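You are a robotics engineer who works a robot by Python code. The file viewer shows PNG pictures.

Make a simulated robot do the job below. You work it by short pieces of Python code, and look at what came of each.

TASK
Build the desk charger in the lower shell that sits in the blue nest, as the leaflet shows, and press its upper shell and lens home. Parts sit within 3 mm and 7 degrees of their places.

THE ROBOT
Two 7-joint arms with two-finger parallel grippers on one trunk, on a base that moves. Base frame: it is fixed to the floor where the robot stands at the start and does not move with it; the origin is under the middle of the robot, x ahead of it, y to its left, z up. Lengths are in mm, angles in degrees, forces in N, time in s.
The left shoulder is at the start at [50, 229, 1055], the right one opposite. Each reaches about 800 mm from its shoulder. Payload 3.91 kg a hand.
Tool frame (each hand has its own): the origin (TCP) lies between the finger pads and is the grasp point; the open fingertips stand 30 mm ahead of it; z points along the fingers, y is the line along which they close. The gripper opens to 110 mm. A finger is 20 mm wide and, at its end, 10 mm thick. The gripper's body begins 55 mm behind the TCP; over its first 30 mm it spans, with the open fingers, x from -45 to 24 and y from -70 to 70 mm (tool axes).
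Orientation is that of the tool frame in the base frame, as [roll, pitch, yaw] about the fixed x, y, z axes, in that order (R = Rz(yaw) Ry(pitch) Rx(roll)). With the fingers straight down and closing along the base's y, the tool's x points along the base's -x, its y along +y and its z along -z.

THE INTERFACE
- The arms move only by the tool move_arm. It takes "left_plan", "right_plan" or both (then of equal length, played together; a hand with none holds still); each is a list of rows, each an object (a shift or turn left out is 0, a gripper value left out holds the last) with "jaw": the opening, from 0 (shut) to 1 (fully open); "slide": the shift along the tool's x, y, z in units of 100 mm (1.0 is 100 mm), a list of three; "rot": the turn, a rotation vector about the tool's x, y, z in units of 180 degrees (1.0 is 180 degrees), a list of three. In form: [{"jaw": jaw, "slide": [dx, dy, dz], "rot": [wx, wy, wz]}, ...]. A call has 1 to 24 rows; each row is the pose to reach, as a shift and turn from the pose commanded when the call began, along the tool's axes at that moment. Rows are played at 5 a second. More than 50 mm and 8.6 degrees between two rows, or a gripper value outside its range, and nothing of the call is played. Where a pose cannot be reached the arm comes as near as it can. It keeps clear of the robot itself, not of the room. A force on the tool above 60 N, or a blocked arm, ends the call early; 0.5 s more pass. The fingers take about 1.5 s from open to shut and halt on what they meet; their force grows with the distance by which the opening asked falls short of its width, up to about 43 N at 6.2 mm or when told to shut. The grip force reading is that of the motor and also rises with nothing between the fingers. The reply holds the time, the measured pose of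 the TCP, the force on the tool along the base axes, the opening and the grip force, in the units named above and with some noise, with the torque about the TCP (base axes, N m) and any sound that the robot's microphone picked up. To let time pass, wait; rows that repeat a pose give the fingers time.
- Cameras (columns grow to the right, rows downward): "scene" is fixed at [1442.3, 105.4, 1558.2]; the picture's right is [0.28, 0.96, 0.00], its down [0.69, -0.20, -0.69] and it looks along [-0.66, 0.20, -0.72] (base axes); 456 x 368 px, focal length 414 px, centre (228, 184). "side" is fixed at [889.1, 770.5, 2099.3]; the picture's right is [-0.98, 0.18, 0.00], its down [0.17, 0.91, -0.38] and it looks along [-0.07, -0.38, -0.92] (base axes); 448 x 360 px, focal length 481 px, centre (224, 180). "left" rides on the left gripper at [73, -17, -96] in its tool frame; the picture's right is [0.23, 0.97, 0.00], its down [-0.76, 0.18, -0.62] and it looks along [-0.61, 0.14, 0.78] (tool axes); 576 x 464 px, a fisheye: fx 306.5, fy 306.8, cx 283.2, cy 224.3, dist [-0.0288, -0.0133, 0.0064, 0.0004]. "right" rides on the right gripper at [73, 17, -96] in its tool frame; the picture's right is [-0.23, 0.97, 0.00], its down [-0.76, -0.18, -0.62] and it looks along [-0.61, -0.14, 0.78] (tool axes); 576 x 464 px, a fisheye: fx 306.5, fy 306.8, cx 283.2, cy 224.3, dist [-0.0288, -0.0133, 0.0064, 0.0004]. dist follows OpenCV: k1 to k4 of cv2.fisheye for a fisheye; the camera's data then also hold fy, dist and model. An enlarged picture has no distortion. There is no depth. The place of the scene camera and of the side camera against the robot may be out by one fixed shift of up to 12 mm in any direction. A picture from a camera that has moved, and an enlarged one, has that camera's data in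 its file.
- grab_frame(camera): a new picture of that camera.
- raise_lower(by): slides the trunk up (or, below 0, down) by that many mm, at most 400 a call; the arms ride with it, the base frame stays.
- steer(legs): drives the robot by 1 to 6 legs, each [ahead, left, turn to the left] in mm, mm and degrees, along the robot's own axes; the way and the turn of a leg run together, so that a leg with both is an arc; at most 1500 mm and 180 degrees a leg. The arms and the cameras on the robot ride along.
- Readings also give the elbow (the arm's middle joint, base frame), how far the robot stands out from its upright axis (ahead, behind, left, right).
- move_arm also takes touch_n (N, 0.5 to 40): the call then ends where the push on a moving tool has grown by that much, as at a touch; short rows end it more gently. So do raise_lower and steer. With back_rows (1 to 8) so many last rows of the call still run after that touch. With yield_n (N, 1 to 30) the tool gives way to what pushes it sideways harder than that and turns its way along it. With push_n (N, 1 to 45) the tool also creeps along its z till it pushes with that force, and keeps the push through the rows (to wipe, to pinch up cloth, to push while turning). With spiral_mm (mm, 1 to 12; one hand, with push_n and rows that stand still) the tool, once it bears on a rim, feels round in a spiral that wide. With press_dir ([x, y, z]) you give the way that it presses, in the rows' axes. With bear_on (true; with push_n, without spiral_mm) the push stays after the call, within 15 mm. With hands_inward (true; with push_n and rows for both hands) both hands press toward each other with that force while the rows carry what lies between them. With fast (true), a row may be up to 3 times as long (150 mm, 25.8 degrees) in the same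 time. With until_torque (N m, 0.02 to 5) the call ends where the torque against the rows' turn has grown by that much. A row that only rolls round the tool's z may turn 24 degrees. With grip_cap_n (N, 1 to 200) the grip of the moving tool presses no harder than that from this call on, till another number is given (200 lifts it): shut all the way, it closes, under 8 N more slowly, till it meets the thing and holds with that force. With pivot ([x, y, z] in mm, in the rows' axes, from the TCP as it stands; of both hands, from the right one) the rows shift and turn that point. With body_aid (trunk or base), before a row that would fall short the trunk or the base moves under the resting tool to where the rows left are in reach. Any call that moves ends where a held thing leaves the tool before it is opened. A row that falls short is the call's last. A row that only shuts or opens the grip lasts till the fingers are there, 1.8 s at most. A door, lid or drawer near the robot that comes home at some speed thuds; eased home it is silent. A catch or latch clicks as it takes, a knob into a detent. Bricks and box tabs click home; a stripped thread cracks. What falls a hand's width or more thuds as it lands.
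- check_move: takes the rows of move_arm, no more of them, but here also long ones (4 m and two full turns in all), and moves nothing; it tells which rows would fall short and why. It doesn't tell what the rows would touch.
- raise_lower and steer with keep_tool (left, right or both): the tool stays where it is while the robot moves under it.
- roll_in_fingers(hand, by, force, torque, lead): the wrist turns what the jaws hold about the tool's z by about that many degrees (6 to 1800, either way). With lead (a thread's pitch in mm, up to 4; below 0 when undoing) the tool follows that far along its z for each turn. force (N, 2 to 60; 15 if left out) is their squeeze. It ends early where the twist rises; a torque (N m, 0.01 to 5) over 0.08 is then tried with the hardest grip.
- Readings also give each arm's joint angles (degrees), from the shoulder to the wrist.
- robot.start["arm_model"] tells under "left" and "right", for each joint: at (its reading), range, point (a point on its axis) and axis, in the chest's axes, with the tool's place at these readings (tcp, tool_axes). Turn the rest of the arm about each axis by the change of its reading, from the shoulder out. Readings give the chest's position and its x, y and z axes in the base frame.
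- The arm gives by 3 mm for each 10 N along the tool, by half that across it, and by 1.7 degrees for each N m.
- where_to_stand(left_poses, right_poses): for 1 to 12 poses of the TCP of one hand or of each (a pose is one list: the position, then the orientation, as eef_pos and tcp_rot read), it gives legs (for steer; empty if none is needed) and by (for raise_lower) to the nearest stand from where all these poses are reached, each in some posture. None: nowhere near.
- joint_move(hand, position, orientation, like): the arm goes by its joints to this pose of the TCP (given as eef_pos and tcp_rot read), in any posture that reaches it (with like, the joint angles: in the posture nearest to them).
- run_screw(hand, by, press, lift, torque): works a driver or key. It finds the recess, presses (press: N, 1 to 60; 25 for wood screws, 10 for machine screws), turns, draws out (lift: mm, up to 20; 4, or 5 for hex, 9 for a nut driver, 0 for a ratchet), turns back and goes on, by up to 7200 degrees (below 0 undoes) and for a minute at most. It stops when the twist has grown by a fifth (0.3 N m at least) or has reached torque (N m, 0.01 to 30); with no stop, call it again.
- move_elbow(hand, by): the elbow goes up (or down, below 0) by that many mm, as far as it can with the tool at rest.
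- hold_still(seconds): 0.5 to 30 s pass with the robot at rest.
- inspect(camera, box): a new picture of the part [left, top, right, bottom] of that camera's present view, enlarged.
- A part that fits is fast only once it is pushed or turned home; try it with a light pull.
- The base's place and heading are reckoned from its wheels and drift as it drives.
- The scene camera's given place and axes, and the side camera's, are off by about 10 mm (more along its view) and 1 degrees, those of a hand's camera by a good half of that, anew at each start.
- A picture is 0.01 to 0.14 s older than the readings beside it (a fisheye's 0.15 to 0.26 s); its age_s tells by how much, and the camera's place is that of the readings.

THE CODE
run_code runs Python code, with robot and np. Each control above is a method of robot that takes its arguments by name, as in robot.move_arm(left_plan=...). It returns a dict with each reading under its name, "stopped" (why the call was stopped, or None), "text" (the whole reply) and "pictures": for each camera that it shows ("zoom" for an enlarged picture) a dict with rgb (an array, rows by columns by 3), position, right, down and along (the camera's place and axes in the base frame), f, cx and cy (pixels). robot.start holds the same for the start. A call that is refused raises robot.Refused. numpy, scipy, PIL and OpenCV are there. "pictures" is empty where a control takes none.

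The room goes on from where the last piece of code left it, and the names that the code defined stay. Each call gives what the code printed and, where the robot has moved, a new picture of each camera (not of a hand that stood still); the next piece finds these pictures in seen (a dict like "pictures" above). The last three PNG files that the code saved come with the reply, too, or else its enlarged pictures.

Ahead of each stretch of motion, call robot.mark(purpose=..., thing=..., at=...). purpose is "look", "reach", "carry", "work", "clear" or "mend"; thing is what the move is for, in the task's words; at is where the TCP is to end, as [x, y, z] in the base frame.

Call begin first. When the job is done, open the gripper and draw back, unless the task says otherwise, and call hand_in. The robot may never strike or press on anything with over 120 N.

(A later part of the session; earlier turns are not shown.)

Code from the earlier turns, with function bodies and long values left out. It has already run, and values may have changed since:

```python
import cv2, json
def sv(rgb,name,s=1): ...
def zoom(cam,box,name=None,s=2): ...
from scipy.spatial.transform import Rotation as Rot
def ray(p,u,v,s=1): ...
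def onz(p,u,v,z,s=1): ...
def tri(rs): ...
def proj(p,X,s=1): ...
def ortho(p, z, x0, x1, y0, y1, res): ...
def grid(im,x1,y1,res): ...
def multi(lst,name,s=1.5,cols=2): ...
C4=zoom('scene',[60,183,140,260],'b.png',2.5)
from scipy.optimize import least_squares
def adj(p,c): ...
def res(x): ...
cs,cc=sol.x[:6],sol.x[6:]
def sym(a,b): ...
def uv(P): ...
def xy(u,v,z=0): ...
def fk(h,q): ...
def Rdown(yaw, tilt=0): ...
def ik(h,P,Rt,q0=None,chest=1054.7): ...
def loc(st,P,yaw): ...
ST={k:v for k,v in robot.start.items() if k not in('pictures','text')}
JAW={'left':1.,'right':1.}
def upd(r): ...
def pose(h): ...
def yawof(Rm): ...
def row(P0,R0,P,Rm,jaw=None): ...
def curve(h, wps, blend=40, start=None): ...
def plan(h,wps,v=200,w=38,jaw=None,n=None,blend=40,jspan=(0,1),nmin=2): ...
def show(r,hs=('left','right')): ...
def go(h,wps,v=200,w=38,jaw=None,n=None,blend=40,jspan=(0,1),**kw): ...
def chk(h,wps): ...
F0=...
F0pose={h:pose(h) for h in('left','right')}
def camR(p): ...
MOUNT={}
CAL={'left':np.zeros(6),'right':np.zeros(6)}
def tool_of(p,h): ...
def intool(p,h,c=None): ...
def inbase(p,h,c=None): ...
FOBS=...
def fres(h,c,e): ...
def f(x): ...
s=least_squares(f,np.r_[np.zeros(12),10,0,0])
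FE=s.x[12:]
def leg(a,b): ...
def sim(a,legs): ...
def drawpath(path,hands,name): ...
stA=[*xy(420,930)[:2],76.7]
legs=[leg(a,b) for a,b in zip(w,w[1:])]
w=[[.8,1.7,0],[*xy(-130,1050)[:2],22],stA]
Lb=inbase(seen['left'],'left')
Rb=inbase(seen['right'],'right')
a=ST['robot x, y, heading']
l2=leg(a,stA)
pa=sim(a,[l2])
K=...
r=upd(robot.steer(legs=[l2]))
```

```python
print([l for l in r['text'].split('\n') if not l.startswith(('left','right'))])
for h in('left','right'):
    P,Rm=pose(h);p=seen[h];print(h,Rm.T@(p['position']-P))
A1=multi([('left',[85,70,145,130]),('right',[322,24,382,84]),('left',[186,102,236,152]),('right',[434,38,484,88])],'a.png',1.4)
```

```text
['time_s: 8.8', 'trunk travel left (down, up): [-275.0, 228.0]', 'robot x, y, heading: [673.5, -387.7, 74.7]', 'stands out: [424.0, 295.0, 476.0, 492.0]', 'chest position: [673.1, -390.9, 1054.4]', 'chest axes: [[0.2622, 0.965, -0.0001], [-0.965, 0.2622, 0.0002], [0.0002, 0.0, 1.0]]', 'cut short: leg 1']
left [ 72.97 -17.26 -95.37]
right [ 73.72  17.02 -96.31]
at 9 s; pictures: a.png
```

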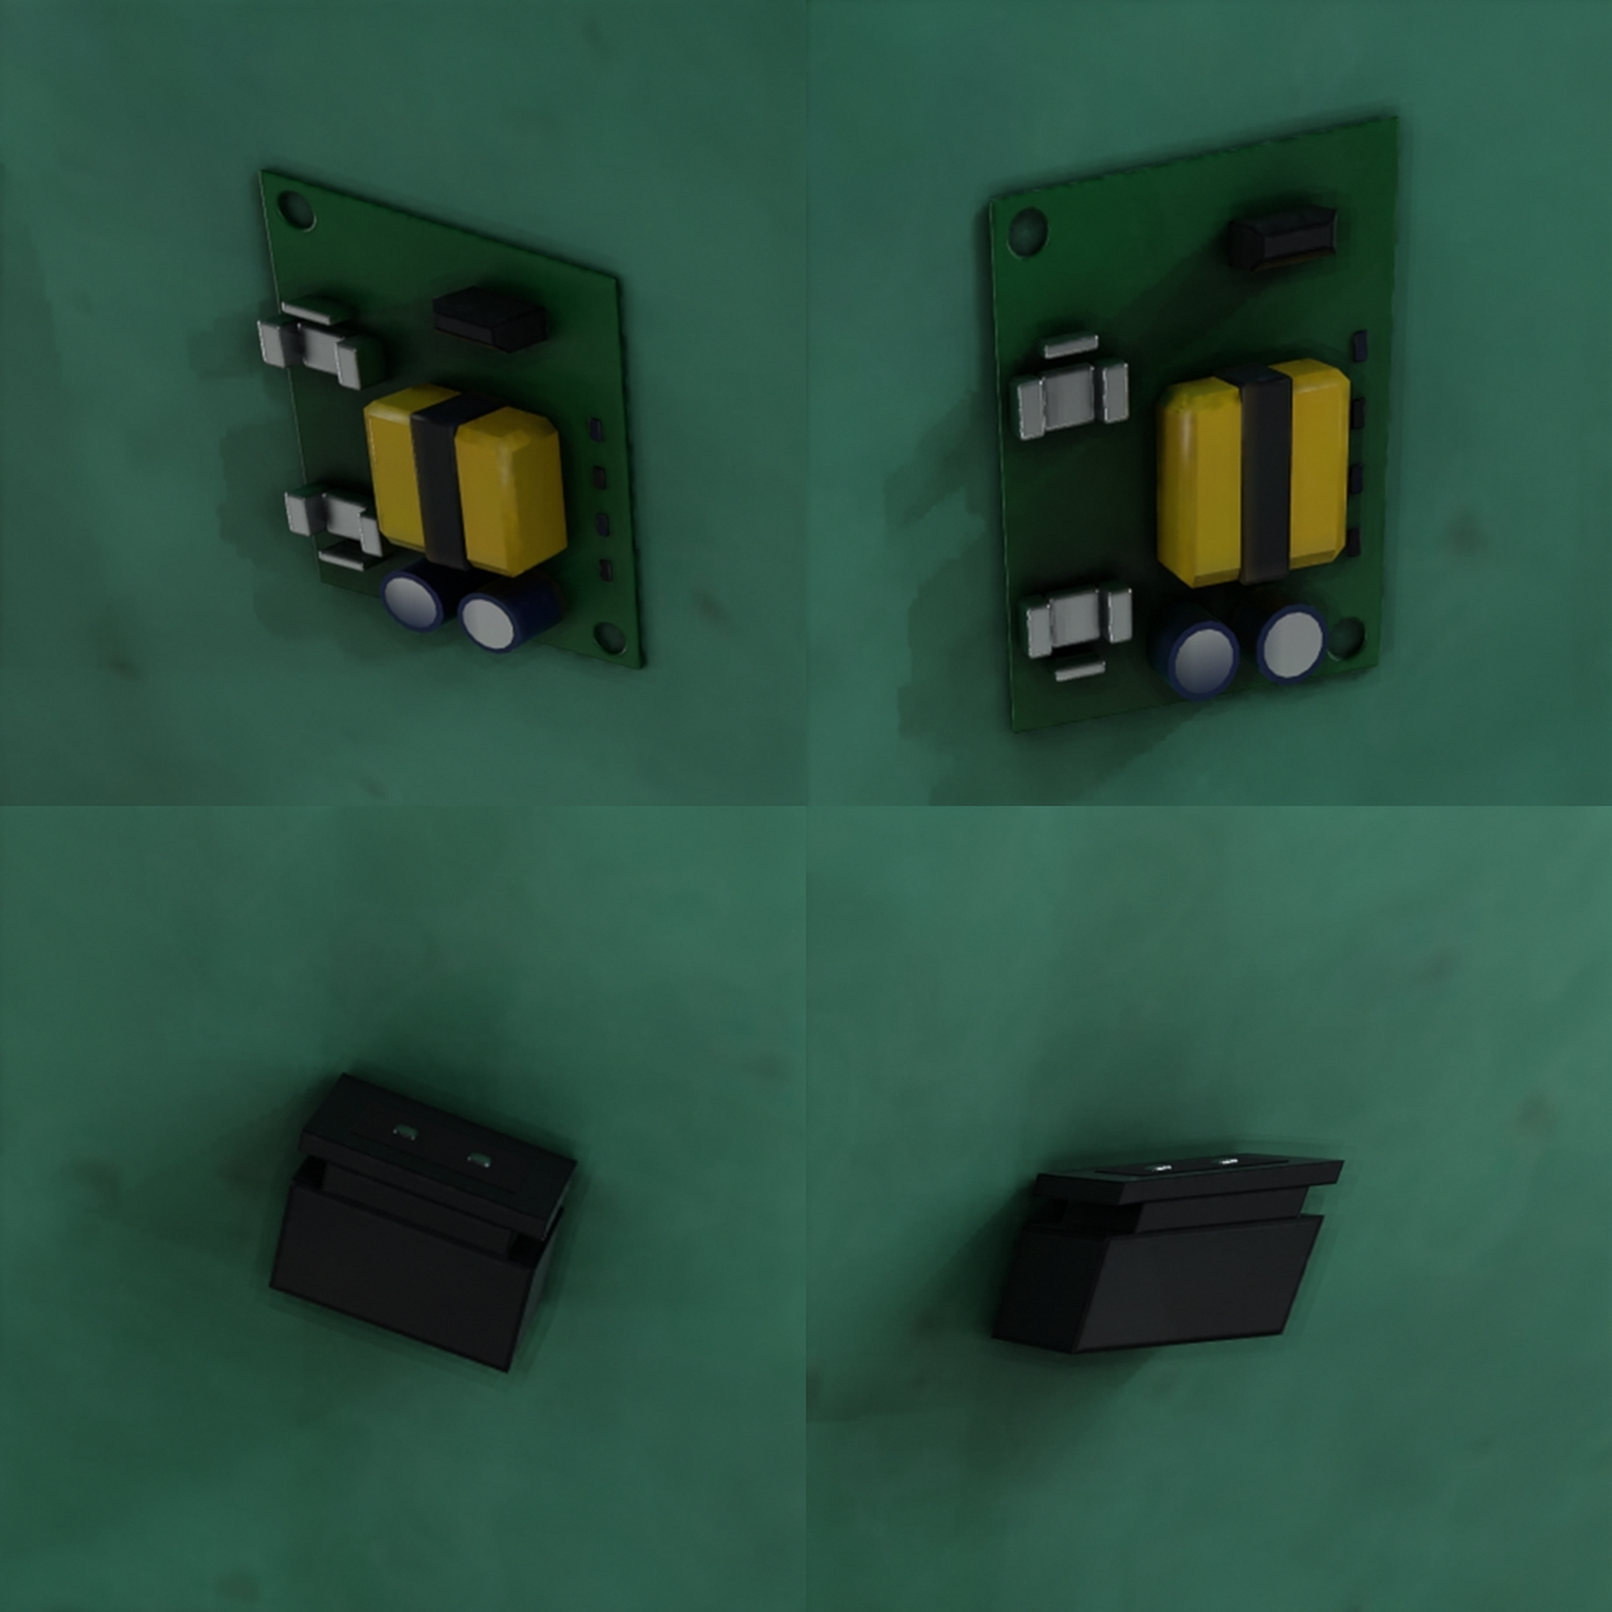

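```python
MOUNT['left']=(np.array([73.,-17,-96]),MOUNT['left'][1]);MOUNT['right']=(np.array([73.,17,-96]),MOUNT['right'][1])
# exact symmetric nominal axes
def nomR(sg):
    al=np.array([-.606,-sg*.1396,.7832]);rt=np.array([-sg*.2245,.9745,0]);al/=np.linalg.norm(al);rt-=al*(rt@al);rt/=np.linalg.norm(rt);return np.array([rt,np.cross(al,rt),al]).T
MOUNT['left']=(MOUNT['left'][0],nomR(-1));MOUNT['right']=(MOUNT['right'][0],nomR(1))
OBS=[] # (point name, hand, picture, pixel)
def ob(p,h,s,d,off=(0,0)):
    for k,px in d.items(): OBS.append((k,h,p,((px[0]-off[0])/s,(px[1]-off[1])/s)))
ob(A1[0],'left',1.4,dict(Abpp=(260,171),Abpm=(616,279),Abmm=(640,668),Abmp=(321,581),Ahp=(296,211),Ahm=(610,637),Ac1=(411,601),Ac2=(488,622),Ajpo=(271,341),Ajpi=(349,367),Ajmo=(297,514),Ajmi=(371,535),Aep=(305,313),Aem=(342,560),Asad=(318,350),Atr=(463,324)))
ob(A1[1],'right',1.4,dict(Abpp=(184,199),Abpm=(590,116),Abmm=(571,665),Abmp=(208,732),Ahp=(222,232),Ahm=(539,639),Ac1=(397,659),Ac2=(486,644),Ajpo=(223,408),Ajpi=(310,391),Ajmo=(233,627),Ajmi=(314,614),Aep=(265,347),Aem=(274,670),Asad=(264,398),Atr=(495,241)))
ob(A1[2],'left',1.4,dict(Aif1=(301,326),Aif2=(547,414),Air1=(271,480),Air2=(509,564),Aib1=(292,378),Aib2=(534,463),Aibot=(343,268),Aip1=(405,326),Aip2=(480,354)))
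ob(A1[3],'right',1.4,dict(Aif1=(325,377),Aif2=(537,355),Air1=(271,546),Air2=(478,527),Aib1=(301,431),Aib2=(517,410),Aibot=(231,369),Aip1=(352,362),Aip2=(421,356)))
PT={};FLAT=[['Abpp','Abpm','Abmm','Abmp','Ahp','Ahm']];DV={}
def vkey(p,h): return (h,)+tuple(np.round(p['position'],1))
def view(p,h,c=None,dv=None):
    q=inbase(p,h,c);dv=DV.get(vkey(p,h),np.zeros(6)) if dv is None else dv
    return adj(q,dv)
SIGP=.35
def BA(verbose=True):
    global FE
    names=sorted({o[0] for o in OBS if sum(1 for q in OBS if q[0]==o[0])>1});O=[o for o in OBS if o[0] in names]
    keys=sorted({vkey(o[2],o[1]) for o in O});pics={}
    for o in O:pics.setdefault(id(o[2]),(o[2],o[1],[]))[2].append(o)
    X0=np.array([tri([ray(view(o[2],o[1]),*o[3]) for o in O if o[0]==n])[0] for n in names]);ni={n:i for i,n in enumerate(names)};nk=len(keys)
    def f(x):
        c={'left':x[:6],'right':x[6:12]};e=x[12:15];dv=x[15:15+6*nk].reshape(-1,6);X=x[15+6*nk:].reshape(-1,3);r=[]
        for p,h,os in pics.values():
            q=view(p,h,c[h],dv[keys.index(vkey(p,h))]);r.append(((proj(q,X[[ni[o[0]] for o in os]])-np.array([o[3] for o in os]))/1.3).ravel())
        for g in FLAT:
            z=X[[ni[n] for n in g if n in ni],2];r.append((z-z.mean())/.08)
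        r.append(np.r_[fres('left',x[:6],e),fres('right',x[6:12],e),x[:3]/6,x[3:6]/.5,x[6:9]/6,x[9:12]/.5,(e[0]-10)/1,(e[1]-.5)/.7,e[2]/.4,(dv[:,:3]/SIGP).ravel(),(dv[:,3:]/.05).ravel()])
        return np.concatenate(r)
    s=least_squares(f,np.r_[CAL['left'],CAL['right'],FE,np.zeros(6*nk),X0.ravel()],method='lm');x=s.x
    CAL['left']=x[:6];CAL['right']=x[6:12];FE=x[12:15]
    for k,d in zip(keys,x[15:15+6*nk].reshape(-1,6)):DV[k]=d
    for n,X in zip(names,x[15+6*nk:].reshape(-1,3)):PT[n]=X
    print('cost',round(s.cost,1),'n',len(s.fun)-len(x),'CAL',x[:15])
    if verbose:
        for k in keys:print(k[0],np.array(k[1:]),DV[k])
    for o in O:
        e=proj(view(o[2],o[1]),PT[o[0]])[0]-o[3]
        if np.abs(e).max()>4:print('outlier',o[0],o[1],e)
BA()
def frame(o,yaw): return np.array(o,float),Rot.from_euler('z',yaw,degrees=True).as_matrix()
def inf(F,P): return F[1].T@(np.array(P)-F[0])
def outf(F,p): return F[0]+F[1]@np.array(p,float)
def boardframe():
    o=np.mean([PT[k] for k in('Abpp','Abpm','Abmm','Abmp')],0);dx=PT['Abpp']+PT['Abpm']-PT['Abmm']-PT['Abmp'];dy=PT['Abpp']-PT['Abpm']-PT['Abmm']+PT['Abmp'];d=dx+[dy[1],-dy[0],0]
    return frame(o,np.degrees(np.arctan2(d[1],d[0])))
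FB=boardframe();print(FB[0],yawof(FB[1]))
for k in PT:
    if not k.startswith('Ai'):print(k,inf(FB,PT[k]))
d=PT['Aif1']+PT['Air1']+PT['Aib1']-PT['Aif2']-PT['Air2']-PT['Aib2'];FI=frame((PT['Aif1']+PT['Aif2']+PT['Air1']+PT['Air2'])/4,np.degrees(np.arctan2(d[1],d[0]))-90);print(FI[0],yawof(FI[1]))
for k in PT:
    if k.startswith('Ai'):print(k,inf(FI,PT[k]))
```

```text
cost 16.6 n 47 CAL [ 5.44 -2.41  8.5   0.53  0.48  0.35 -2.71  2.39 -7.65 -0.14 -0.22  0.1   9.63  0.44 -0.  ]
left [ 619.7 -117.1 1166.6] [-0.   -0.01  0.01 -0.    0.01 -0.02]
right [ 904.4 -136.9 1160.9] [ 0.    0.01 -0.01  0.   -0.    0.02]
[845.43 -60.28 800.54] -108.73034423022409
Abmm [-28.75 -23.69  -0.  ]
Abmp [-28.78  23.67   0.01]
Abpm [ 28.73 -23.67  -0.01]
Abpp [28.81 23.7   0.01]
Ac1 [-21.29   1.99  14.93]
Ac2 [-21.37  -8.94  14.96]
Aem [-21.46  15.94   7.06]
Aep [13.46 16.01  7.39]
Ahm [-24.99 -19.42   0.  ]
Ahp [24.91 19.47  0.01]
Ajmi [-15.92  10.8    7.64]
Ajmo [-15.67  21.     7.92]
Ajpi [ 8.01 10.75  7.61]
Ajpo [ 8.16 21.27  7.48]
Asad [ 8.14 16.01  5.58]
Atr [20.14 -9.19 13.94]
[715.07  -5.34 821.2 ] -113.59496758844219
Aib1 [ 3.23 13.91 -0.23]
Aib2 [  3.42 -13.7   -0.46]
Aibot [  9.23  14.07 -20.73]
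Aif1 [ 9.42 13.87  0.79]
Aif2 [  9.35 -13.72  -0.51]
Aip1 [ 9.68  4.5  -9.55]
Aip2 [ 9.71 -4.24 -9.31]
Air1 [-9.32 13.75  0.19]
Air2 [ -9.45 -13.9   -0.46]
at 9 s; pictures: none, as the robot has not moved
```

```python
def onf(q,F,px,z,s=1):
    o,d=ray(q,*px,s);o=inf(F,o);d=F[1].T@d;return o+d*(z-o[2])/d[2]
qL=view(A1[0],'left');qR=view(A1[1],'right')
for a,b in [((412,420),(437,390)),((455,425),(484,386)),((428,560),(437,578)),((467,568),(484,574))]:
    X,e=tri([ray(qL,*a,1.4),ray(qR,*b,1.4)]);print(inf(FB,X),e)
print('L bottom',[onf(qL,FB,p,0,1.4) for p in [(566,537),(558,432)]])
for z in(14,15.5):print(z,[onf(qR,FB,p,z,1.4) for p in [(352,405),(352,545),(543,375),(540,550),(388,586),(525,566)]])
def boxe(x0,x1,y0,y1,z0,z1):
    c=[(x0,y0),(x1,y0),(x1,y1),(x0,y1)];E=[]
    for i in range(4):
        a,b=c[i],c[(i+1)%4];E+=[((*a,z0),(*b,z0)),((*a,z1),(*b,z1)),((*a,z0),(*a,z1))]
    return E
def circ(x,y,z,r,n=16): return [((x+r*np.cos(a),y+r*np.sin(a),z),(x+r*np.cos(a+2*np.pi/n),y+r*np.sin(a+2*np.pi/n),z)) for a in np.arange(n)*2*np.pi/n]
def ovl(q,items,s=1.5,gam=1):
    a=np.asarray(q['rgb']).astype(float)/255;im=cv2.resize((a**gam*255).astype(np.uint8),None,fx=s,fy=s,interpolation=cv2.INTER_CUBIC)
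    for F,E,col in items:
        for a,b in E:
            p=proj(q,[outf(F,a),outf(F,b)],s)
            if np.abs(p).max()<2e4:cv2.line(im,tuple(((p[0]-.5)*16).astype(int).tolist()),tuple(((p[1]-.5)*16).astype(int).tolist()),col,1,cv2.LINE_AA,4)
    return im
TR=boxe(-14,6,-16,6,0,16)+boxe(18,22,-14.5,-3.5,0,13)
sv(np.hstack([ovl(q,[(FB,TR,(255,0,0))],1.6,.7)[100:860,230:780] for q in(qL,qR)]),'a.png')
```

```text
[ 6.56 -2.32 16.86] [0.3, 0.3]
[ 6.56 -7.79 15.87] [0.4, 0.4]
[-13.    -2.43  17.24] [0.3, 0.3]
[-13.07  -7.95  17.19] [0.2, 0.2]
L bottom [array([-10.9 , -13.94,   0.  ]), array([  4.63, -14.02,   0.  ])]
14 [array([ 6.62,  7.09, 14.  ]), array([-7.95,  7.26, 14.  ]), array([  5.84, -15.26,  14.  ]), array([-12.36, -15.53,  14.  ]), array([-13.13,   2.92,  14.  ]), array([-13.79, -13.76,  14.  ])]
15.5 [array([ 6.81,  7.39, 15.5 ]), array([-7.7 ,  7.56, 15.5 ]), array([  6.04, -14.87,  15.5 ]), array([-12.09, -15.13,  15.5 ]), array([-12.86,   3.23,  15.5 ]), array([-13.51, -13.37,  15.5 ])]
at 9 s; pictures: a.png
```

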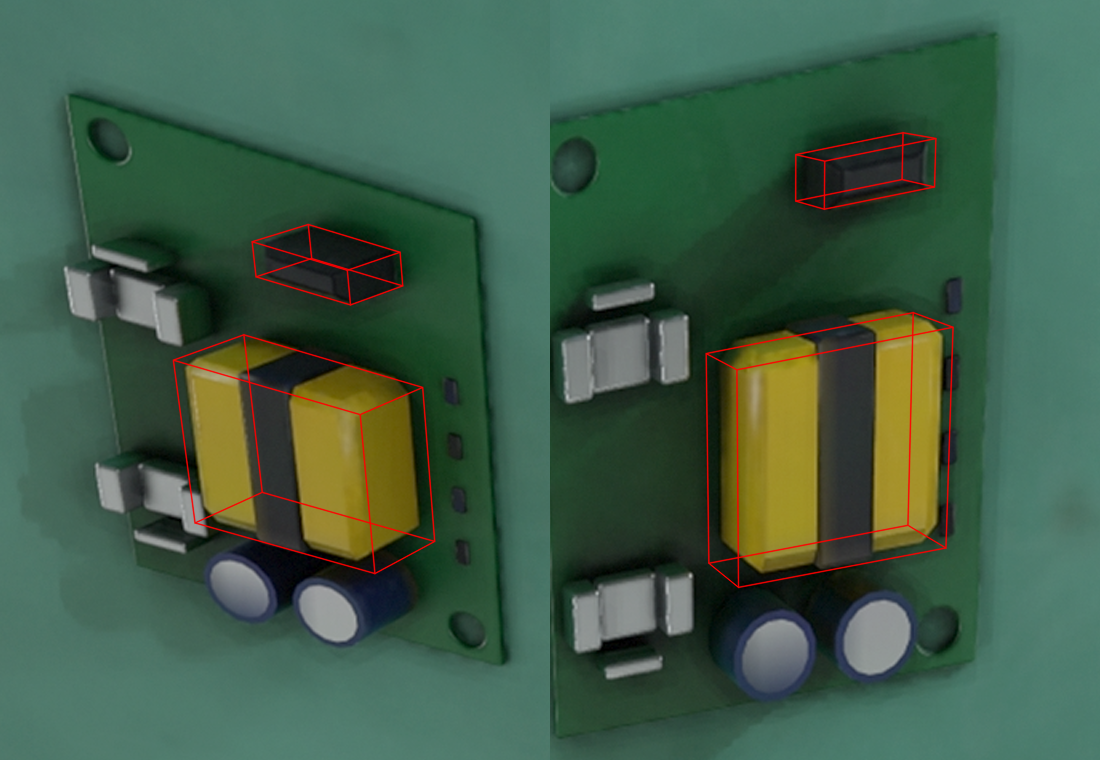

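```python
LOG=[]
def fkbase(h):
    p,Rm,_=fk(h,ST[h+'_joint angles']);C=np.array(ST['chest axes']).T;return np.array(ST['chest position'])+C@p,C@Rm
def pose(h): return np.array(ST[h+'_eef_pos'],float),Rot.from_euler('xyz',ST[h+'_tcp_rot'],degrees=True).as_matrix()
rawpose=pose
CAMP={}
def upd(r):
    for k,v in r.items():
        if k not in('pictures','text'): ST[k]=v
    for h in('left','right'):
        CAMP.pop(h,None)
        if h in r.get('pictures',{}):CAMP[h]=tool_of(r['pictures'][h],h)
    return r
def pose(h):
    if h not in CAMP:CAMP[h]=tool_of(robot.grab_frame(camera=h)['pictures'][h],h)
    return CAMP[h]
def rb(x,y,z):
    a=ST['robot x, y, heading'];c,s_=np.cos(np.radians(a[2])),np.sin(np.radians(a[2]));return np.array([a[0]+c*x-s_*y,a[1]+s_*x+c*y,z])
def go2(L,Rr,jl=None,jr=None,v=200,w=38,n=None,blend=40,jspan=(0,1),**kw):
    if n is None:n=max(len(plan('left',L,v,w,blend=blend)),len(plan('right',Rr,v,w,blend=blend)))
    a=plan('left',L,v,w,jl,n,blend,jspan);b=plan('right',Rr,v,w,jr,n,blend,jspan)
    c=robot.check_move(left_plan=a,right_plan=b)['text']
    if 'every row' not in c: print(c);return
    r=upd(robot.move_arm(left_plan=a,right_plan=b,**kw))
    if jl is not None:JAW['left']=jl
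    if jr is not None:JAW['right']=jr
    show(r);return r
def mark(p,t,at): robot.mark(purpose=p,thing=t,at=[float(a) for a in at])
for h in('left','right'):print(pose(h)[0],rawpose(h)[0],fkbase(h)[0])
Ph=np.r_[FI[0][:2],880];Ry=Rdown(yawof(FI[1]))
mark('reach','mains inlet',np.r_[FI[0][:2],842])
r=go2([(rb(330,330,1040),pose('left')[1])],[(Ph+[25,-12,70],Ry),(Ph,Ry)],jr=42/110,blend=60)
for h in('left','right'):print(pose(h)[0],rawpose(h)[0],fkbase(h)[0])
print(Ph)
```

```text
[ 622.32  -42.17 1070.62] [ 622.2  -42.2 1071.2] [ 621.69  -42.15 1070.64]
[ 939.64  -70.87 1064.82] [ 939.9  -70.5 1064.3] [ 939.07  -70.45 1064.34]
left [ 442.56   18.01 1040.2 ] yaw -104.86 z [ 0.1 -0. ] F [-0.5, -0.2, 0.5] T [0.03, -0.01, 0.0] gap 110.2 grip 0.0 q [ 110.   74.  -76.  118.  -68.  115. -130.]
right [717.51  -5.95 879.11] yaw -113.64 z [-0.1 -0.1] F [-0.1, 0.3, 0.5] T [0.02, 0.02, -0.03] gap 42.1 grip 0.0 q [ 99.   5. -96.  95. -82.  84. -83.]
t 11.2 stopped: None {"left joints allow a turn about the tool's z of": [40.0, -300.0], "right joints allow a turn about the tool's z of": [290.0, -90.0]}
[ 442.56   18.01 1040.2 ] [ 443.    18.2 1040.9] [ 441.78   18.93 1040.07]
[717.51  -5.95 879.11] [715.1  -7.3 878.4] [715.9   -6.   878.68]
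[715.07  -5.34 880.  ]
at 11 s; pictures: scene, right, left, side
```

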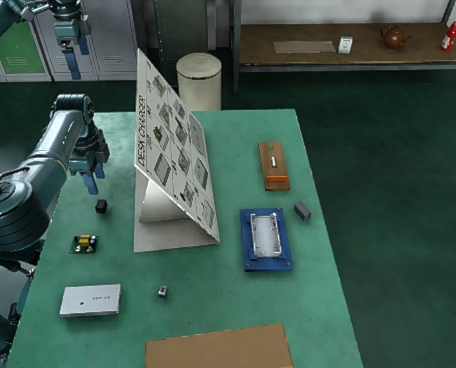

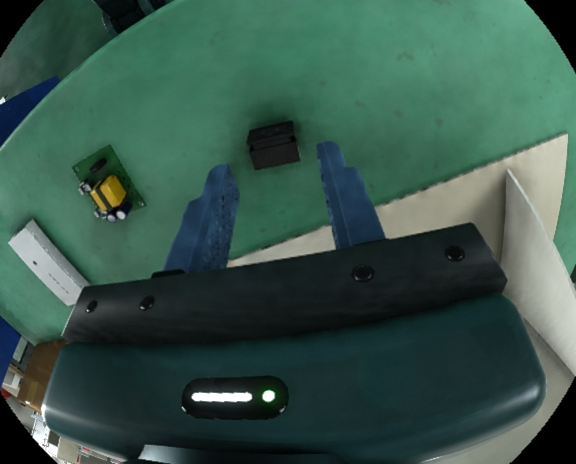

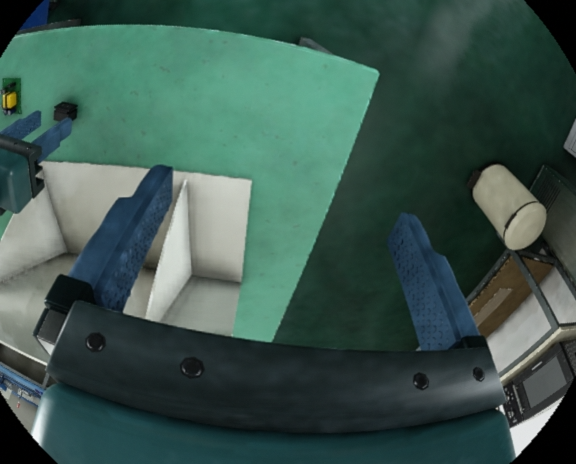

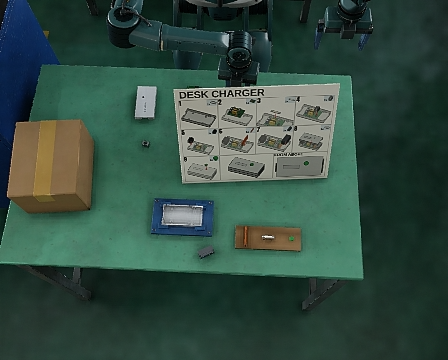

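```python
CMD={'right':(Ph.copy(),Ry.copy()),'left':(rb(330,330,1040),CAMP['left'][1])}
def meas(h):
    a,b=rawpose(h),fkbase(h);c=tool_of(robot.grab_frame(camera=h)['pictures'][h],h)
    return (a[0]+b[0]+c[0])/3,Rot.from_matrix([a[1],c[1]]).mean().as_matrix()
def pose(h):
    if CMD.get(h) is None:CMD[h]=meas(h)
    return CMD[h]
def hz(h,box):
    p=dict(zoom(h,box));P,Rm=pose(h);t,Rc=MOUNT[h];p['position']=P+Rm@t;p['right'],p['down'],p['along']=(Rm@Rc).T;p['gap']=ST[h+'_finger_gap'];return p
def tile(ims,name,cols=2):
    h=max(i.shape[0] for i in ims);w=max(i.shape[1] for i in ims);rows=(len(ims)+cols-1)//cols;o=np.zeros((rows*h,cols*w,3),np.uint8)
    for i,a in enumerate(ims):o[i//cols*h:i//cols*h+a.shape[0],i%cols*w:i%cols*w+a.shape[1]]=a
    sv(o,name)
def after(r,h,wps):
    CMD[h]=(np.array(wps[-1][0],float),wps[-1][1]) if not r.get('stopped') else None
def go(h,wps,v=200,w=38,jaw=None,n=None,blend=40,jspan=(0,1),hold=0,**kw):
    rows=plan(h,wps,v,w,jaw,n,blend,jspan);rows+=[rows[-1]]*hold
    c=robot.check_move(**{h+'_plan':rows})['text']
    if 'every row' not in c: print('NOT MOVED',c);return
    r=upd(robot.move_arm(**{h+'_plan':rows},**kw))
    if jaw is not None:JAW[h]=jaw
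    after(r,h,wps);show(r,[h]);return r
def go2(L,Rr,jl=None,jr=None,v=200,w=38,n=None,blend=40,jspan=(0,1),**kw):
    if n is None:n=max(len(plan('left',L,v,w,blend=blend)),len(plan('right',Rr,v,w,blend=blend)))
    a=plan('left',L,v,w,jl,n,blend,jspan);b=plan('right',Rr,v,w,jr,n,blend,jspan)
    c=robot.check_move(left_plan=a,right_plan=b)['text']
    if 'every row' not in c: print('NOT MOVED',c);return
    r=upd(robot.move_arm(left_plan=a,right_plan=b,**kw))
    if jl is not None:JAW['left']=jl
    if jr is not None:JAW['right']=jr
    after(r,'left',L);after(r,'right',Rr);show(r);return r
def show(r,hs=('left','right')):
    for h in hs:
        P,Rm=rawpose(h);print(h,'raw',P,'fk',fkbase(h)[0],'cmd',None if CMD.get(h) is None else CMD[h][0],'yaw %.2f'%yawof(Rm),'F',ST[h+'_force'],'T',ST[h+'_ft_torque'],'gap',ST[h+'_finger_gap'],'grip',ST[h+'_grip_force'],'q',np.array(ST[h+'_joint angles']).round(0),'elb',ST[h+'_elbow'][2])
    ex={k:v for k,v in r.items() if k not in robot.start and k not in('pictures','text') and 'joints allow' not in k}
    print('t',r.get('time_s'),'chest z',ST['chest position'][2],'stopped:',r.get('stopped'),ex)
def fing(h,g=None):
    g=(ST[h+'_finger_gap'] if g is None else g)/2+FE[1];w=FE[0]
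    return [((x0,s*g,z0),(x1,s*g,z1)) for s in(1,-1) for x0,z0,x1,z1 in[(w,30,-w,30),(w,30,w,10),(-w,30,-w,10)]]
print(tool_of(robot.grab_frame(camera='right')['pictures']['right'],'right')[0])
A2=hz('right',[205,95,345,208]);A2b=hz('right',[62,135,162,235])
INL=boxe(-9.4,3.3,-13.8,13.8,-21,0)+boxe(7,9.4,-13.8,13.8,-21,0)
tile([ovl(view(A2,'right'),[(FI,INL,(255,0,0)),(pose('right'),fing('right'),(255,255,0))],2.2,.6)],'a.png',1)
tile([ovl(view(A2b,'right'),[(FB,boxe(-28.8,28.8,-23.7,23.7,0,0),(255,0,0))],1.3,.7)],'b.png',1)
```

```text
[717.51  -5.95 879.11]
at 11 s; pictures: a.png, b.png
```

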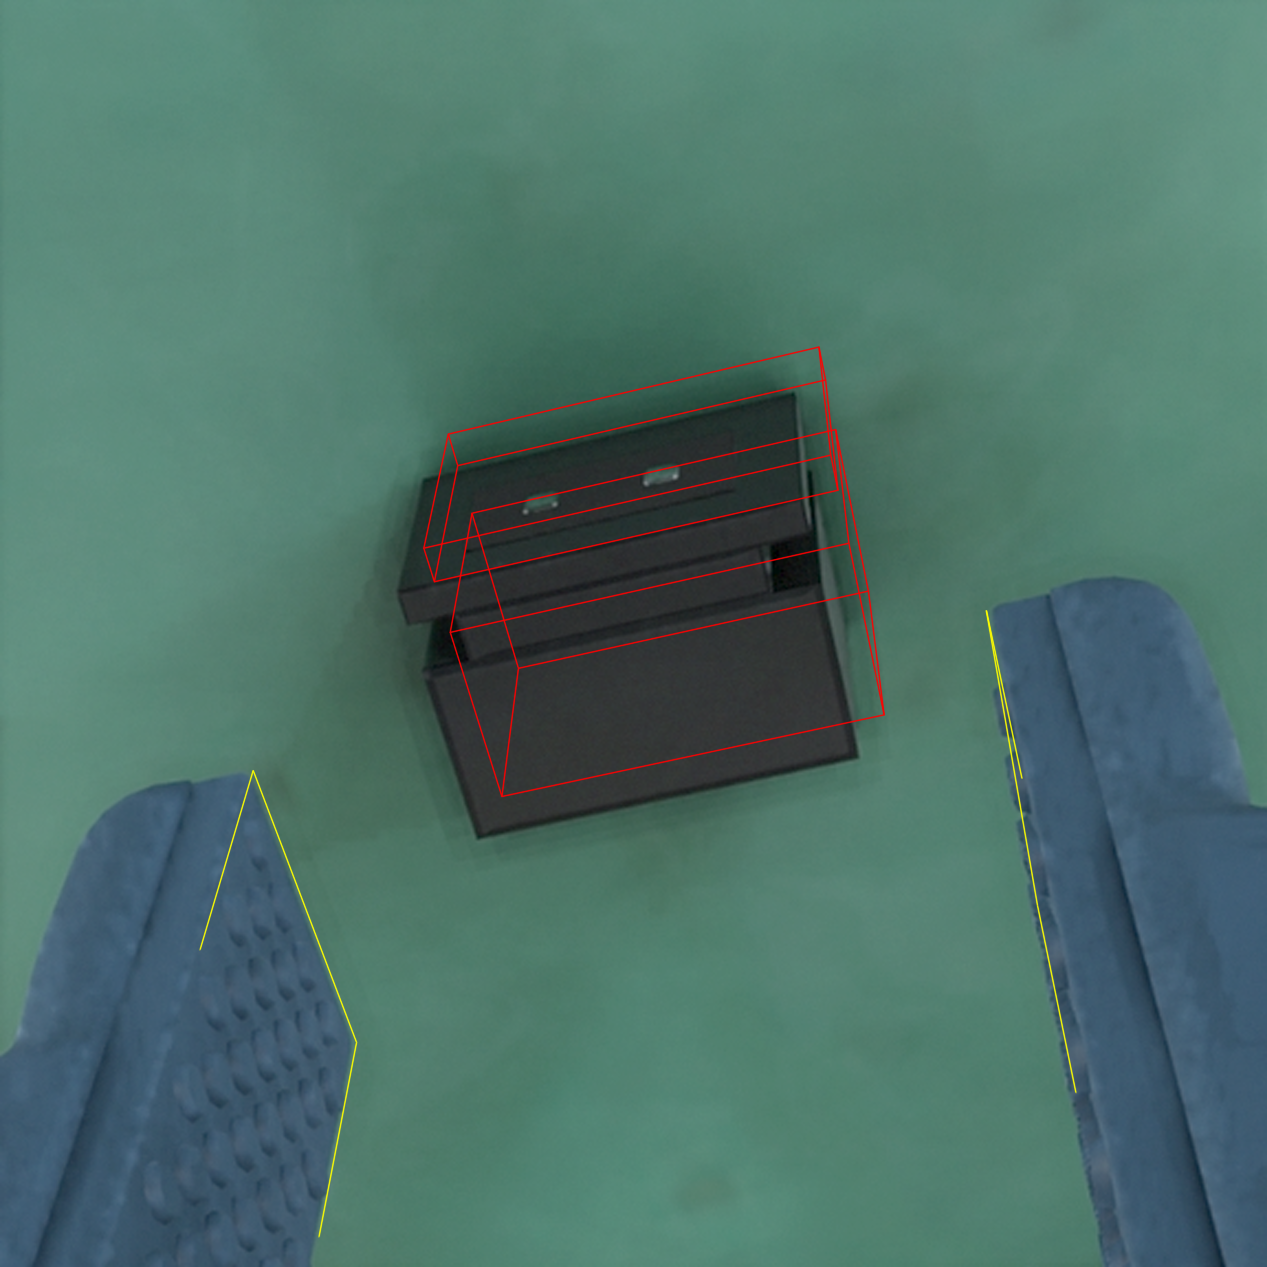

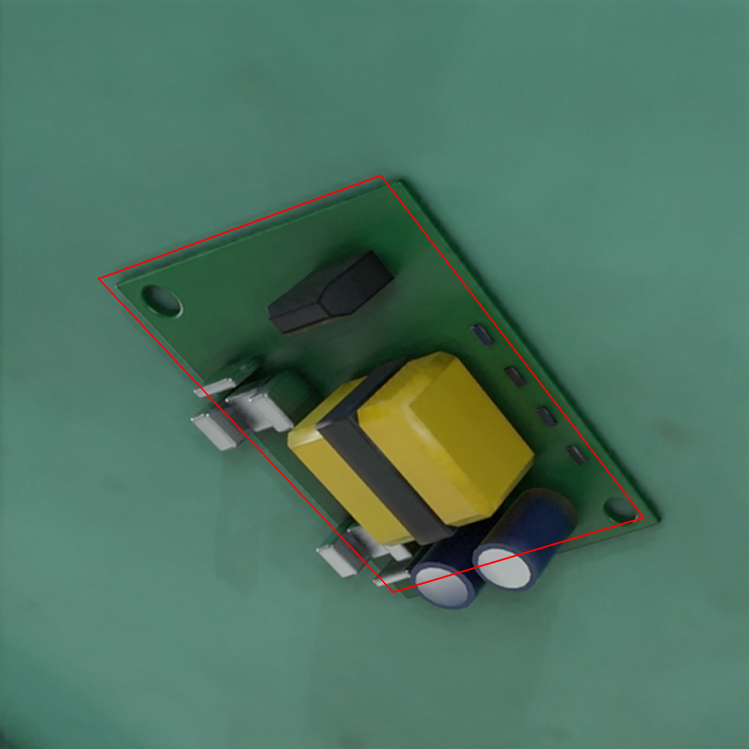

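```python
ob(A2,'right',2.2,dict(Aif1=(398,591),Aif2=(804,503),Air1=(478,838),Air2=(858,757),Aib1=(424,671),Aib2=(822,584),Aibot=(423,479),Aip1=(540,505),Aip2=(661,477)))
ob(A2b,'right',1.3,dict(Abpp=(117,286),Abpm=(400,182),Abmm=(659,522),Abmp=(408,600),Ahp=(162,301),Ahm=(624,511),Ac1=(441,584),Ac2=(503,568),Ajpo=(216,429),Ajpi=(271,412),Ajmo=(339,559),Aep=(215,387),Aem=(392,578),Atr=(298,316)))
FOBS['right']+=[(A2,-1,1,42.1,(253/2.2,770/2.2)),(A2,-1,-1,42.1,(355/2.2,1040/2.2)),(A2,1,1,42.1,(989/2.2,608/2.2))]
FLAT+=[['Aif1','Aif2','Air1','Air2','Aib1','Aib2']];SIGP=.7
BA()
def inletframe():
    d=PT['Aif1']+PT['Air1']+PT['Aib1']-PT['Aif2']-PT['Air2']-PT['Aib2'];return frame((PT['Aif1']+PT['Aif2']+PT['Air1']+PT['Air2'])/4,np.degrees(np.arctan2(d[1],d[0]))-90)
FB=boardframe();FI=inletframe();print(FB[0],yawof(FB[1]),FI[0],yawof(FI[1]))
for k in PT:print(k,inf(FI if k.startswith('Ai') else FB,PT[k]),end='; ')
q=view(A2,'right');print('\nneck',[onf(q,FI,p,0,2.2) for p in[(470,660),(775,592),(408,624),(809,533),(455,614),(768,544)]],onf(q,FI,(795,393),inf(FI,PT['Aibot'])[2],2.2))
```

```text
cost 109.5 n 105 CAL [ 6.47 -4.    8.9  -0.    0.07  0.19 -1.37  2.76 -7.94  0.   -0.62  0.03  9.7   0.71 -0.  ]
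left [ 619.7 -117.1 1166.6] [ 2.21 -0.13 -1.17  0.    0.03 -0.1 ]
right [670.3 -65.4 976. ] [-2.62 -0.07  0.09 -0.02 -0.01  0.06]
right [ 904.4 -136.9 1160.9] [0.42 0.19 1.08 0.03 0.   0.02]
outlier Ahm right [-4.36 -0.37]
[845.95 -58.06 797.86] -108.68280143298274 [715.61  -4.01 821.62] -113.50744352772463
Abmm [-29.1  -23.93  -0.  ]; Abmp [-29.25  24.01   0.03]; Abpm [ 29.18 -23.96  -0.04]; Abpp [29.17 23.88  0.01]; Ac1 [-21.33   2.06  15.28]; Ac2 [-21.45  -8.98  15.43]; Aem [-21.6   16.1    7.46]; Aep [13.79 16.16  7.34]; Ahm [-25.4  -19.72  -0.01]; Ahp [25.3  19.67  0.02]; Aib1 [ 3.41 13.93 -0.03]; Aib2 [  3.5  -13.73  -0.04]; Aibot [  9.11  14.   -20.89]; Aif1 [ 9.45 13.79  0.03]; Aif2 [  9.38 -13.72  -0.03]; Aip1 [ 9.62  4.47 -9.52]; Aip2 [ 9.68 -4.24 -9.27]; Air1 [-9.4  13.76  0.02]; Air2 [ -9.43 -13.84  -0.02]; Ajmi [-15.91  10.94   7.96]; Ajmo [-15.87  21.19   7.8 ]; Ajpi [ 8.31 10.88  7.96]; Ajpo [ 8.34 21.46  7.34]; Asad [ 8.29 16.15  5.63]; Atr [20.65 -9.24 13.91]; 
neck [array([ 3.6 , 10.78,  0.  ]), array([  3.67, -10.66,   0.  ]), array([ 7.08, 14.14,  0.  ]), array([  7.19, -13.73,   0.  ]), array([ 7.05, 10.82,  0.  ]), array([  7.07, -10.91,   0.  ])] [  9.11 -13.77 -20.89]
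at 11 s; pictures: none, as the robot has not moved
```

```python
dv=DV[vkey(A2,'right')];Pg=FI[0]-dv[:3]+[0,0,21];Ry=Rdown(yawof(FI[1])-dv[5]);print(Pg)
r=go('right',[(Pg+[0,0,18],Ry),(Pg,Ry)],v=70,jaw=35/110,blend=10)
A3=hz('right',[215,120,345,230])
def grip(h,j,n=1,**kw):
    r=upd(robot.move_arm(**{h+'_plan':[{'jaw':float(j)}]*n},**kw));JAW[h]=j;show(r,[h]);return r
def shiftF(F,d):return (F[0]+np.array(d),F[1])
tile([ovl(view(A3,'right'),[(shiftF(FI,-dv[:3]),INL,(255,0,0)),(pose('right'),fing('right'),(255,255,0))],1.7,.6)],'a.png',1)
```

```text
[718.23  -3.95 842.53]
right raw [719.4  -6.  842.7] fk [717.3   -4.88 841.16] cmd [718.23  -3.95 842.53] yaw -113.40 F [0.1, -0.2, 0.8] T [-0.01, -0.01, 0.01] gap 34.4 grip 0.0 q [  95.    5. -100.   95.  -85.   80.  -83.] elb 1078.4
t 12.8 chest z 1054.9 stopped: None {}
at 13 s; pictures: scene, right, side, a.png
```

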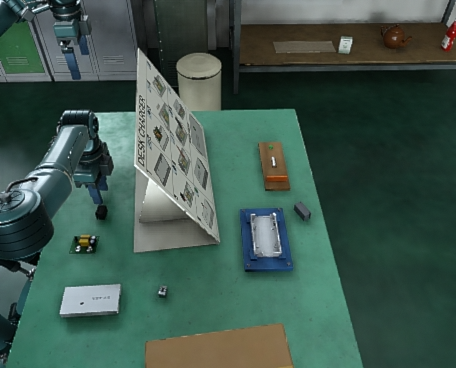

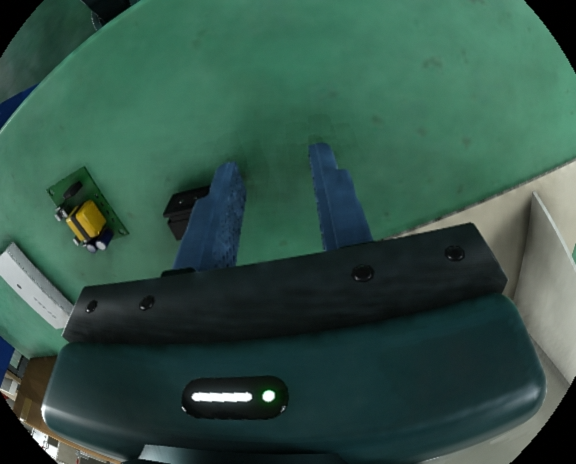

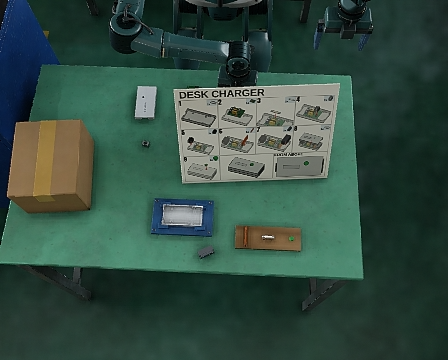

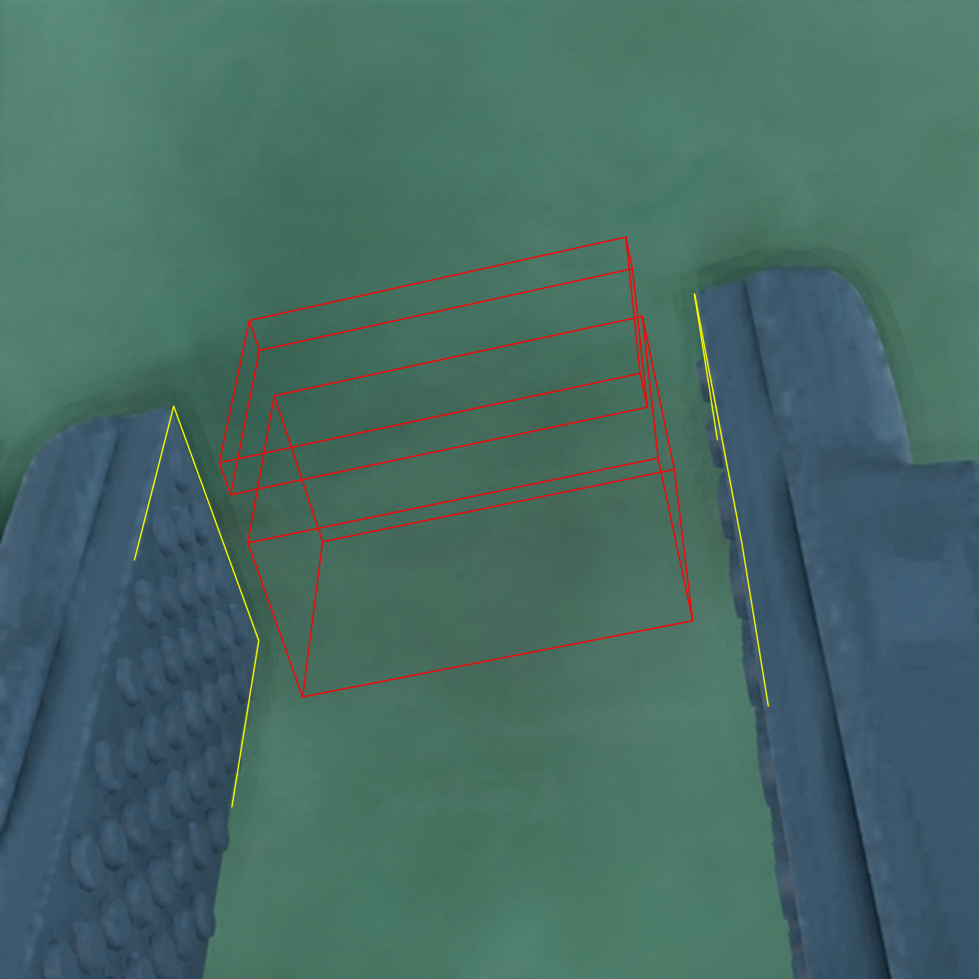

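```python
print(r['text'][-600:])
A4=hz('right',[145,160,245,260]);A4b=hz('right',[36,155,140,260])
C5=zoom('scene',[60,183,140,260])
tile([ovl(view(A4,'right'),[],1.4,.6),ovl(C5,[],1.75,.7)],'a.png',2)
tile([ovl(view(A4b,'right'),[(FB,boxe(-28.8,28.8,-23.7,23.7,0,0),(255,0,0))],1.3,.7)],'b.png',1)
```

```text
]
right_eef_pos: [719.4, -6.0, 842.7]
right_tcp_rot: [180.0, -0.4, -113.4]
right_force: [0.1, -0.2, 0.8]
right_ft_torque: [-0.01, -0.01, 0.01]
right_finger_gap: 34.4
right_grip_force: 0.0
right_joint angles: [95.1, 5.2, -99.6, 94.9, -85.3, 80.4, -82.9]
right_elbow: [997.5, -105.9, 1078.4]
right joints allow a turn about the tool's z of: [260.0, -90.0]
trunk travel left (down, up): [-275.0, 228.0]
robot x, y, heading: [673.7, -387.6, 74.7]
stands out: [432.0, 295.0, 587.0, 295.0]
chest position: [673.2, -390.8, 1054.9]
chest axes: [[0.2621, 0.9651, 0.0], [-0.9651, 0.2621, 0.0], [0.0, 0.0, 1.0]]
at 13 s; pictures: a.png, b.png
```

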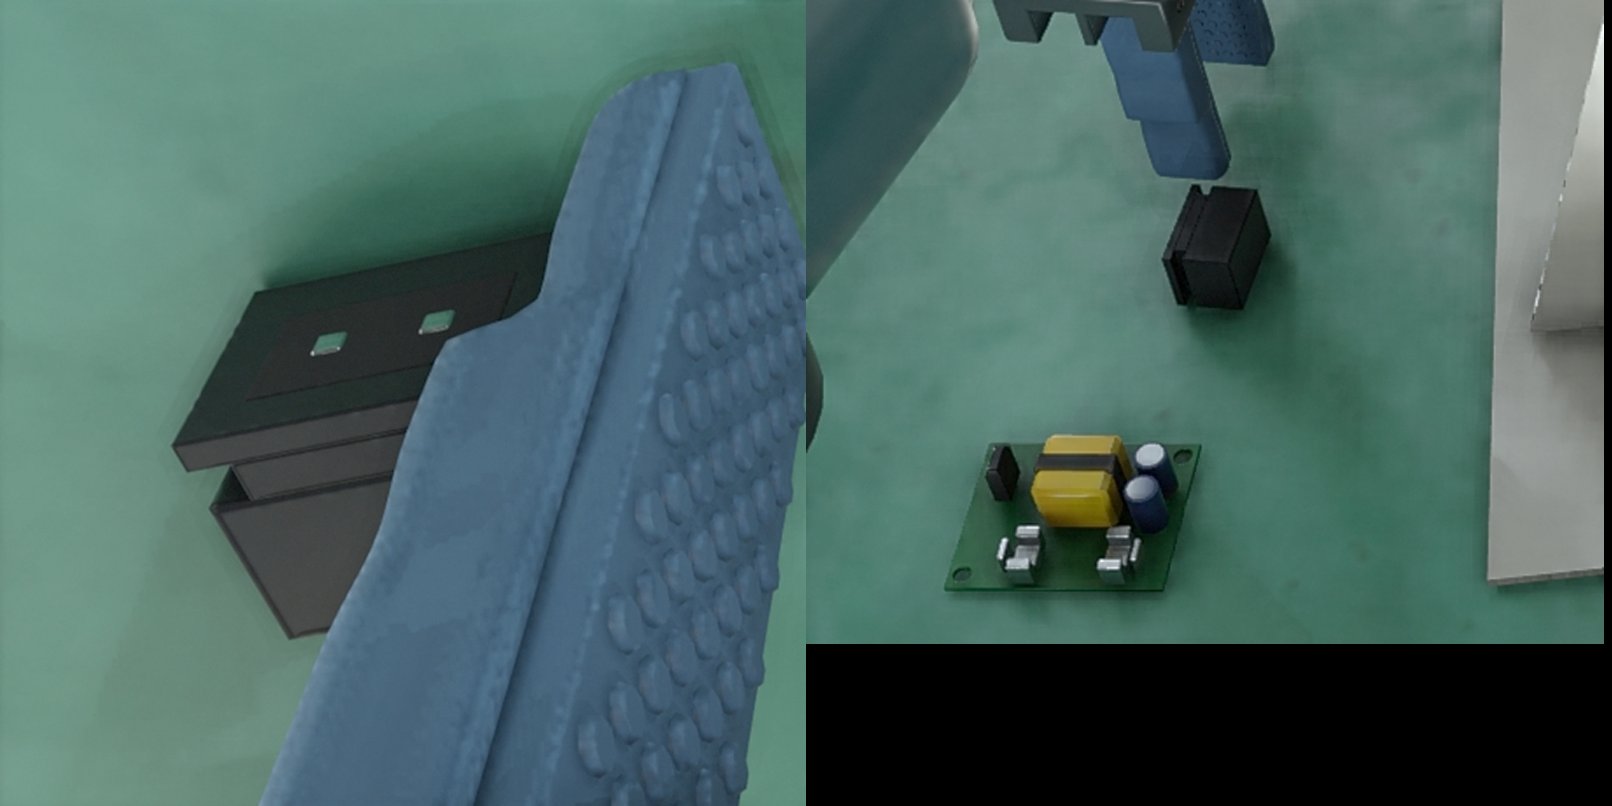

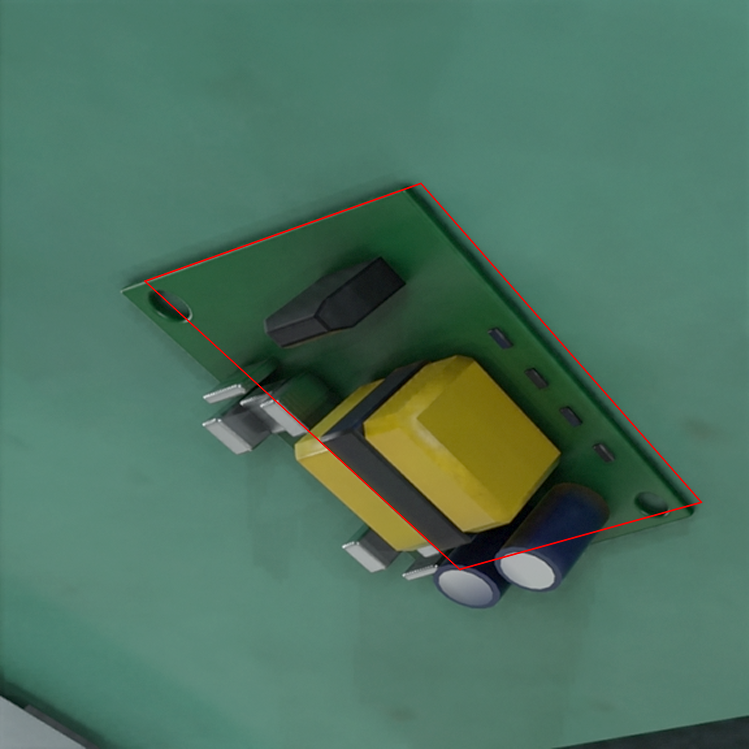

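```python
OBS[:]=[o for o in OBS if o[2] is not A2]
ob(A4b,'right',1.3,dict(Abpp=(122,291),Abpm=(406,190),Abmm=(694,514),Ahp=(170,306),Ahm=(652,505),Ac1=(464,587),Ac2=(527,571),Ajpo=(228,435),Ajpi=(286,417),Ajmo=(364,556),Aep=(224,393),Aem=(420,570),Atr=(299,330)))
DV.clear();BA()
FB=boardframe();FI=inletframe();print(FB[0],yawof(FB[1]),FI[0],yawof(FI[1]))
for k in PT:print(k,inf(FI if k.startswith('Ai') else FB,PT[k]),end='; ')
IM={k:inf(FI,PT[k]) for k in PT if k.startswith('Ai')}
def fitpose(obs,F0,free=(0,1,2,5),zprior=None,verbose=True):
    # obs: list of (view,model point,pixel at scale 1)
    def mk(x):
        y=np.zeros(6);y[list(free)]=x;return (F0[0]+y[:3],Rot.from_rotvec(np.radians(y[3:])).as_matrix()@F0[1])
    def f(x):
        F=mk(x);r=[proj(q,outf(F,m))[0]-px for q,m,px in obs]
        if zprior:r.append([(F[0][2]-zprior[0])/zprior[1]])
        return np.concatenate(r)
    s=least_squares(f,np.zeros(len(free)));F=mk(s.x)
    if verbose:print('fit',F[0],'yaw %.2f'%yawof(F[1]),'tilt',np.degrees(F[1][:2,2]),'rms %.2f'%np.sqrt((s.fun**2).mean()),'max %.1f'%np.abs(s.fun).max())
    return F
q=view(A4,'right');print()
o=[(q,IM[k],np.array(p)/1.4) for k,p in dict(Aif1=(172,447),Air1=(290,638),Aib1=(210,508),Aibot=(256,293),Aip1=(329,344),Aip2=(436,322)).items()]
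FI2=fitpose(o,FI);FI2=fitpose(o,FI,zprior=(FI[0][2],.2))
q=view(A2,'right')
fitpose([(q,IM[k],np.array(p)/2.2) for k,p in dict(Aif1=(398,591),Aif2=(804,503),Air1=(478,838),Air2=(858,757),Aib1=(424,671),Aib2=(822,584),Aibot=(423,479),Aip1=(540,505),Aip2=(661,477)).items()],FI)
for C,s_,pp in[(C4,2.5,[(511,160),(553,61),(602,165),(641,67)]),(C5,1.75,[(357,259),(387,185),(423,262),(451,189)])]:print([onz(adj(C,cc),*p,821,s_) for p in pp])
```

```text
cost 35.4 n 113 CAL [ 6.16 -2.88  8.73  0.39  0.19  0.29 -2.11  1.71 -7.88 -0.36 -0.39 -0.01  9.66  0.57 -0.  ]
left [ 619.7 -117.1 1166.6] [-0.44  0.18  0.16  0.01  0.02 -0.03]
right [670.3 -65.4 976. ] [ 0.62 -0.52 -0.07 -0.01 -0.01 -0.02]
right [673.5 -64.1 938.5] [-0.25 -0.38 -0.06 -0.01  0.01  0.01]
right [ 904.4 -136.9 1160.9] [ 0.07  0.73 -0.03  0.03 -0.01  0.02]
[844.68 -58.58 800.6 ] -108.6599088885649 [714.2   -4.09 822.07] -113.30311295587205
Abmm [-28.75 -23.74   0.  ]; Abmp [-28.87  23.79   0.03]; Abpm [ 28.81 -23.74  -0.02]; Abpp [28.81 23.68 -0.01]; Ac1 [-21.08   2.1   15.16]; Ac2 [-21.23  -8.85  15.28]; Aem [-21.28  16.04   7.2 ]; Aep [13.65 16.1   7.06]; Ahm [-25.06 -19.43   0.02]; Ahp [25.01 19.53  0.02]; Aib1 [ 3.32 13.93 -0.02]; Aib2 [  3.44 -13.63  -0.02]; Aibot [  9.21  13.96 -20.71]; Aif1 [ 9.37 13.7   0.03]; Aif2 [  9.37 -13.66  -0.02]; Aip1 [ 9.67  4.43 -9.49]; Aip2 [ 9.68 -4.3  -9.18]; Air1 [-9.31 13.75  0.  ]; Air2 [ -9.43 -13.79  -0.02]; Ajmi [-15.84  10.87   7.64]; Ajmo [-15.7   21.07   7.61]; Ajpi [ 8.18 10.85  7.64]; Ajpo [ 8.22 21.34  7.17]; Asad [ 8.23 16.08  5.42]; Atr [20.34 -9.13 13.56]; 
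fit [770.17 -10.83 821.86] yaw -113.54 tilt [0. 0.] rms 1.06 max 2.4
fit [770.03 -10.88 822.04] yaw -113.53 tilt [0. 0.] rms 1.02 max 2.5
fit [718.44  -5.08 823.12] yaw -113.73 tilt [0. 0.] rms 0.78 max 1.9
[array([708.32, -13.65, 821.  ]), array([682.57,  -3.61, 821.  ]), array([714.64,   3.91, 821.  ]), array([689.15,  13.66, 821.  ])]
[array([764.57, -17.11, 821.  ]), array([739.1 ,  -7.24, 821.  ]), array([770.6 ,   0.41, 821.  ]), array([745.49,  10.05, 821.  ])]
at 13 s; pictures: none, as the robot has not moved
```

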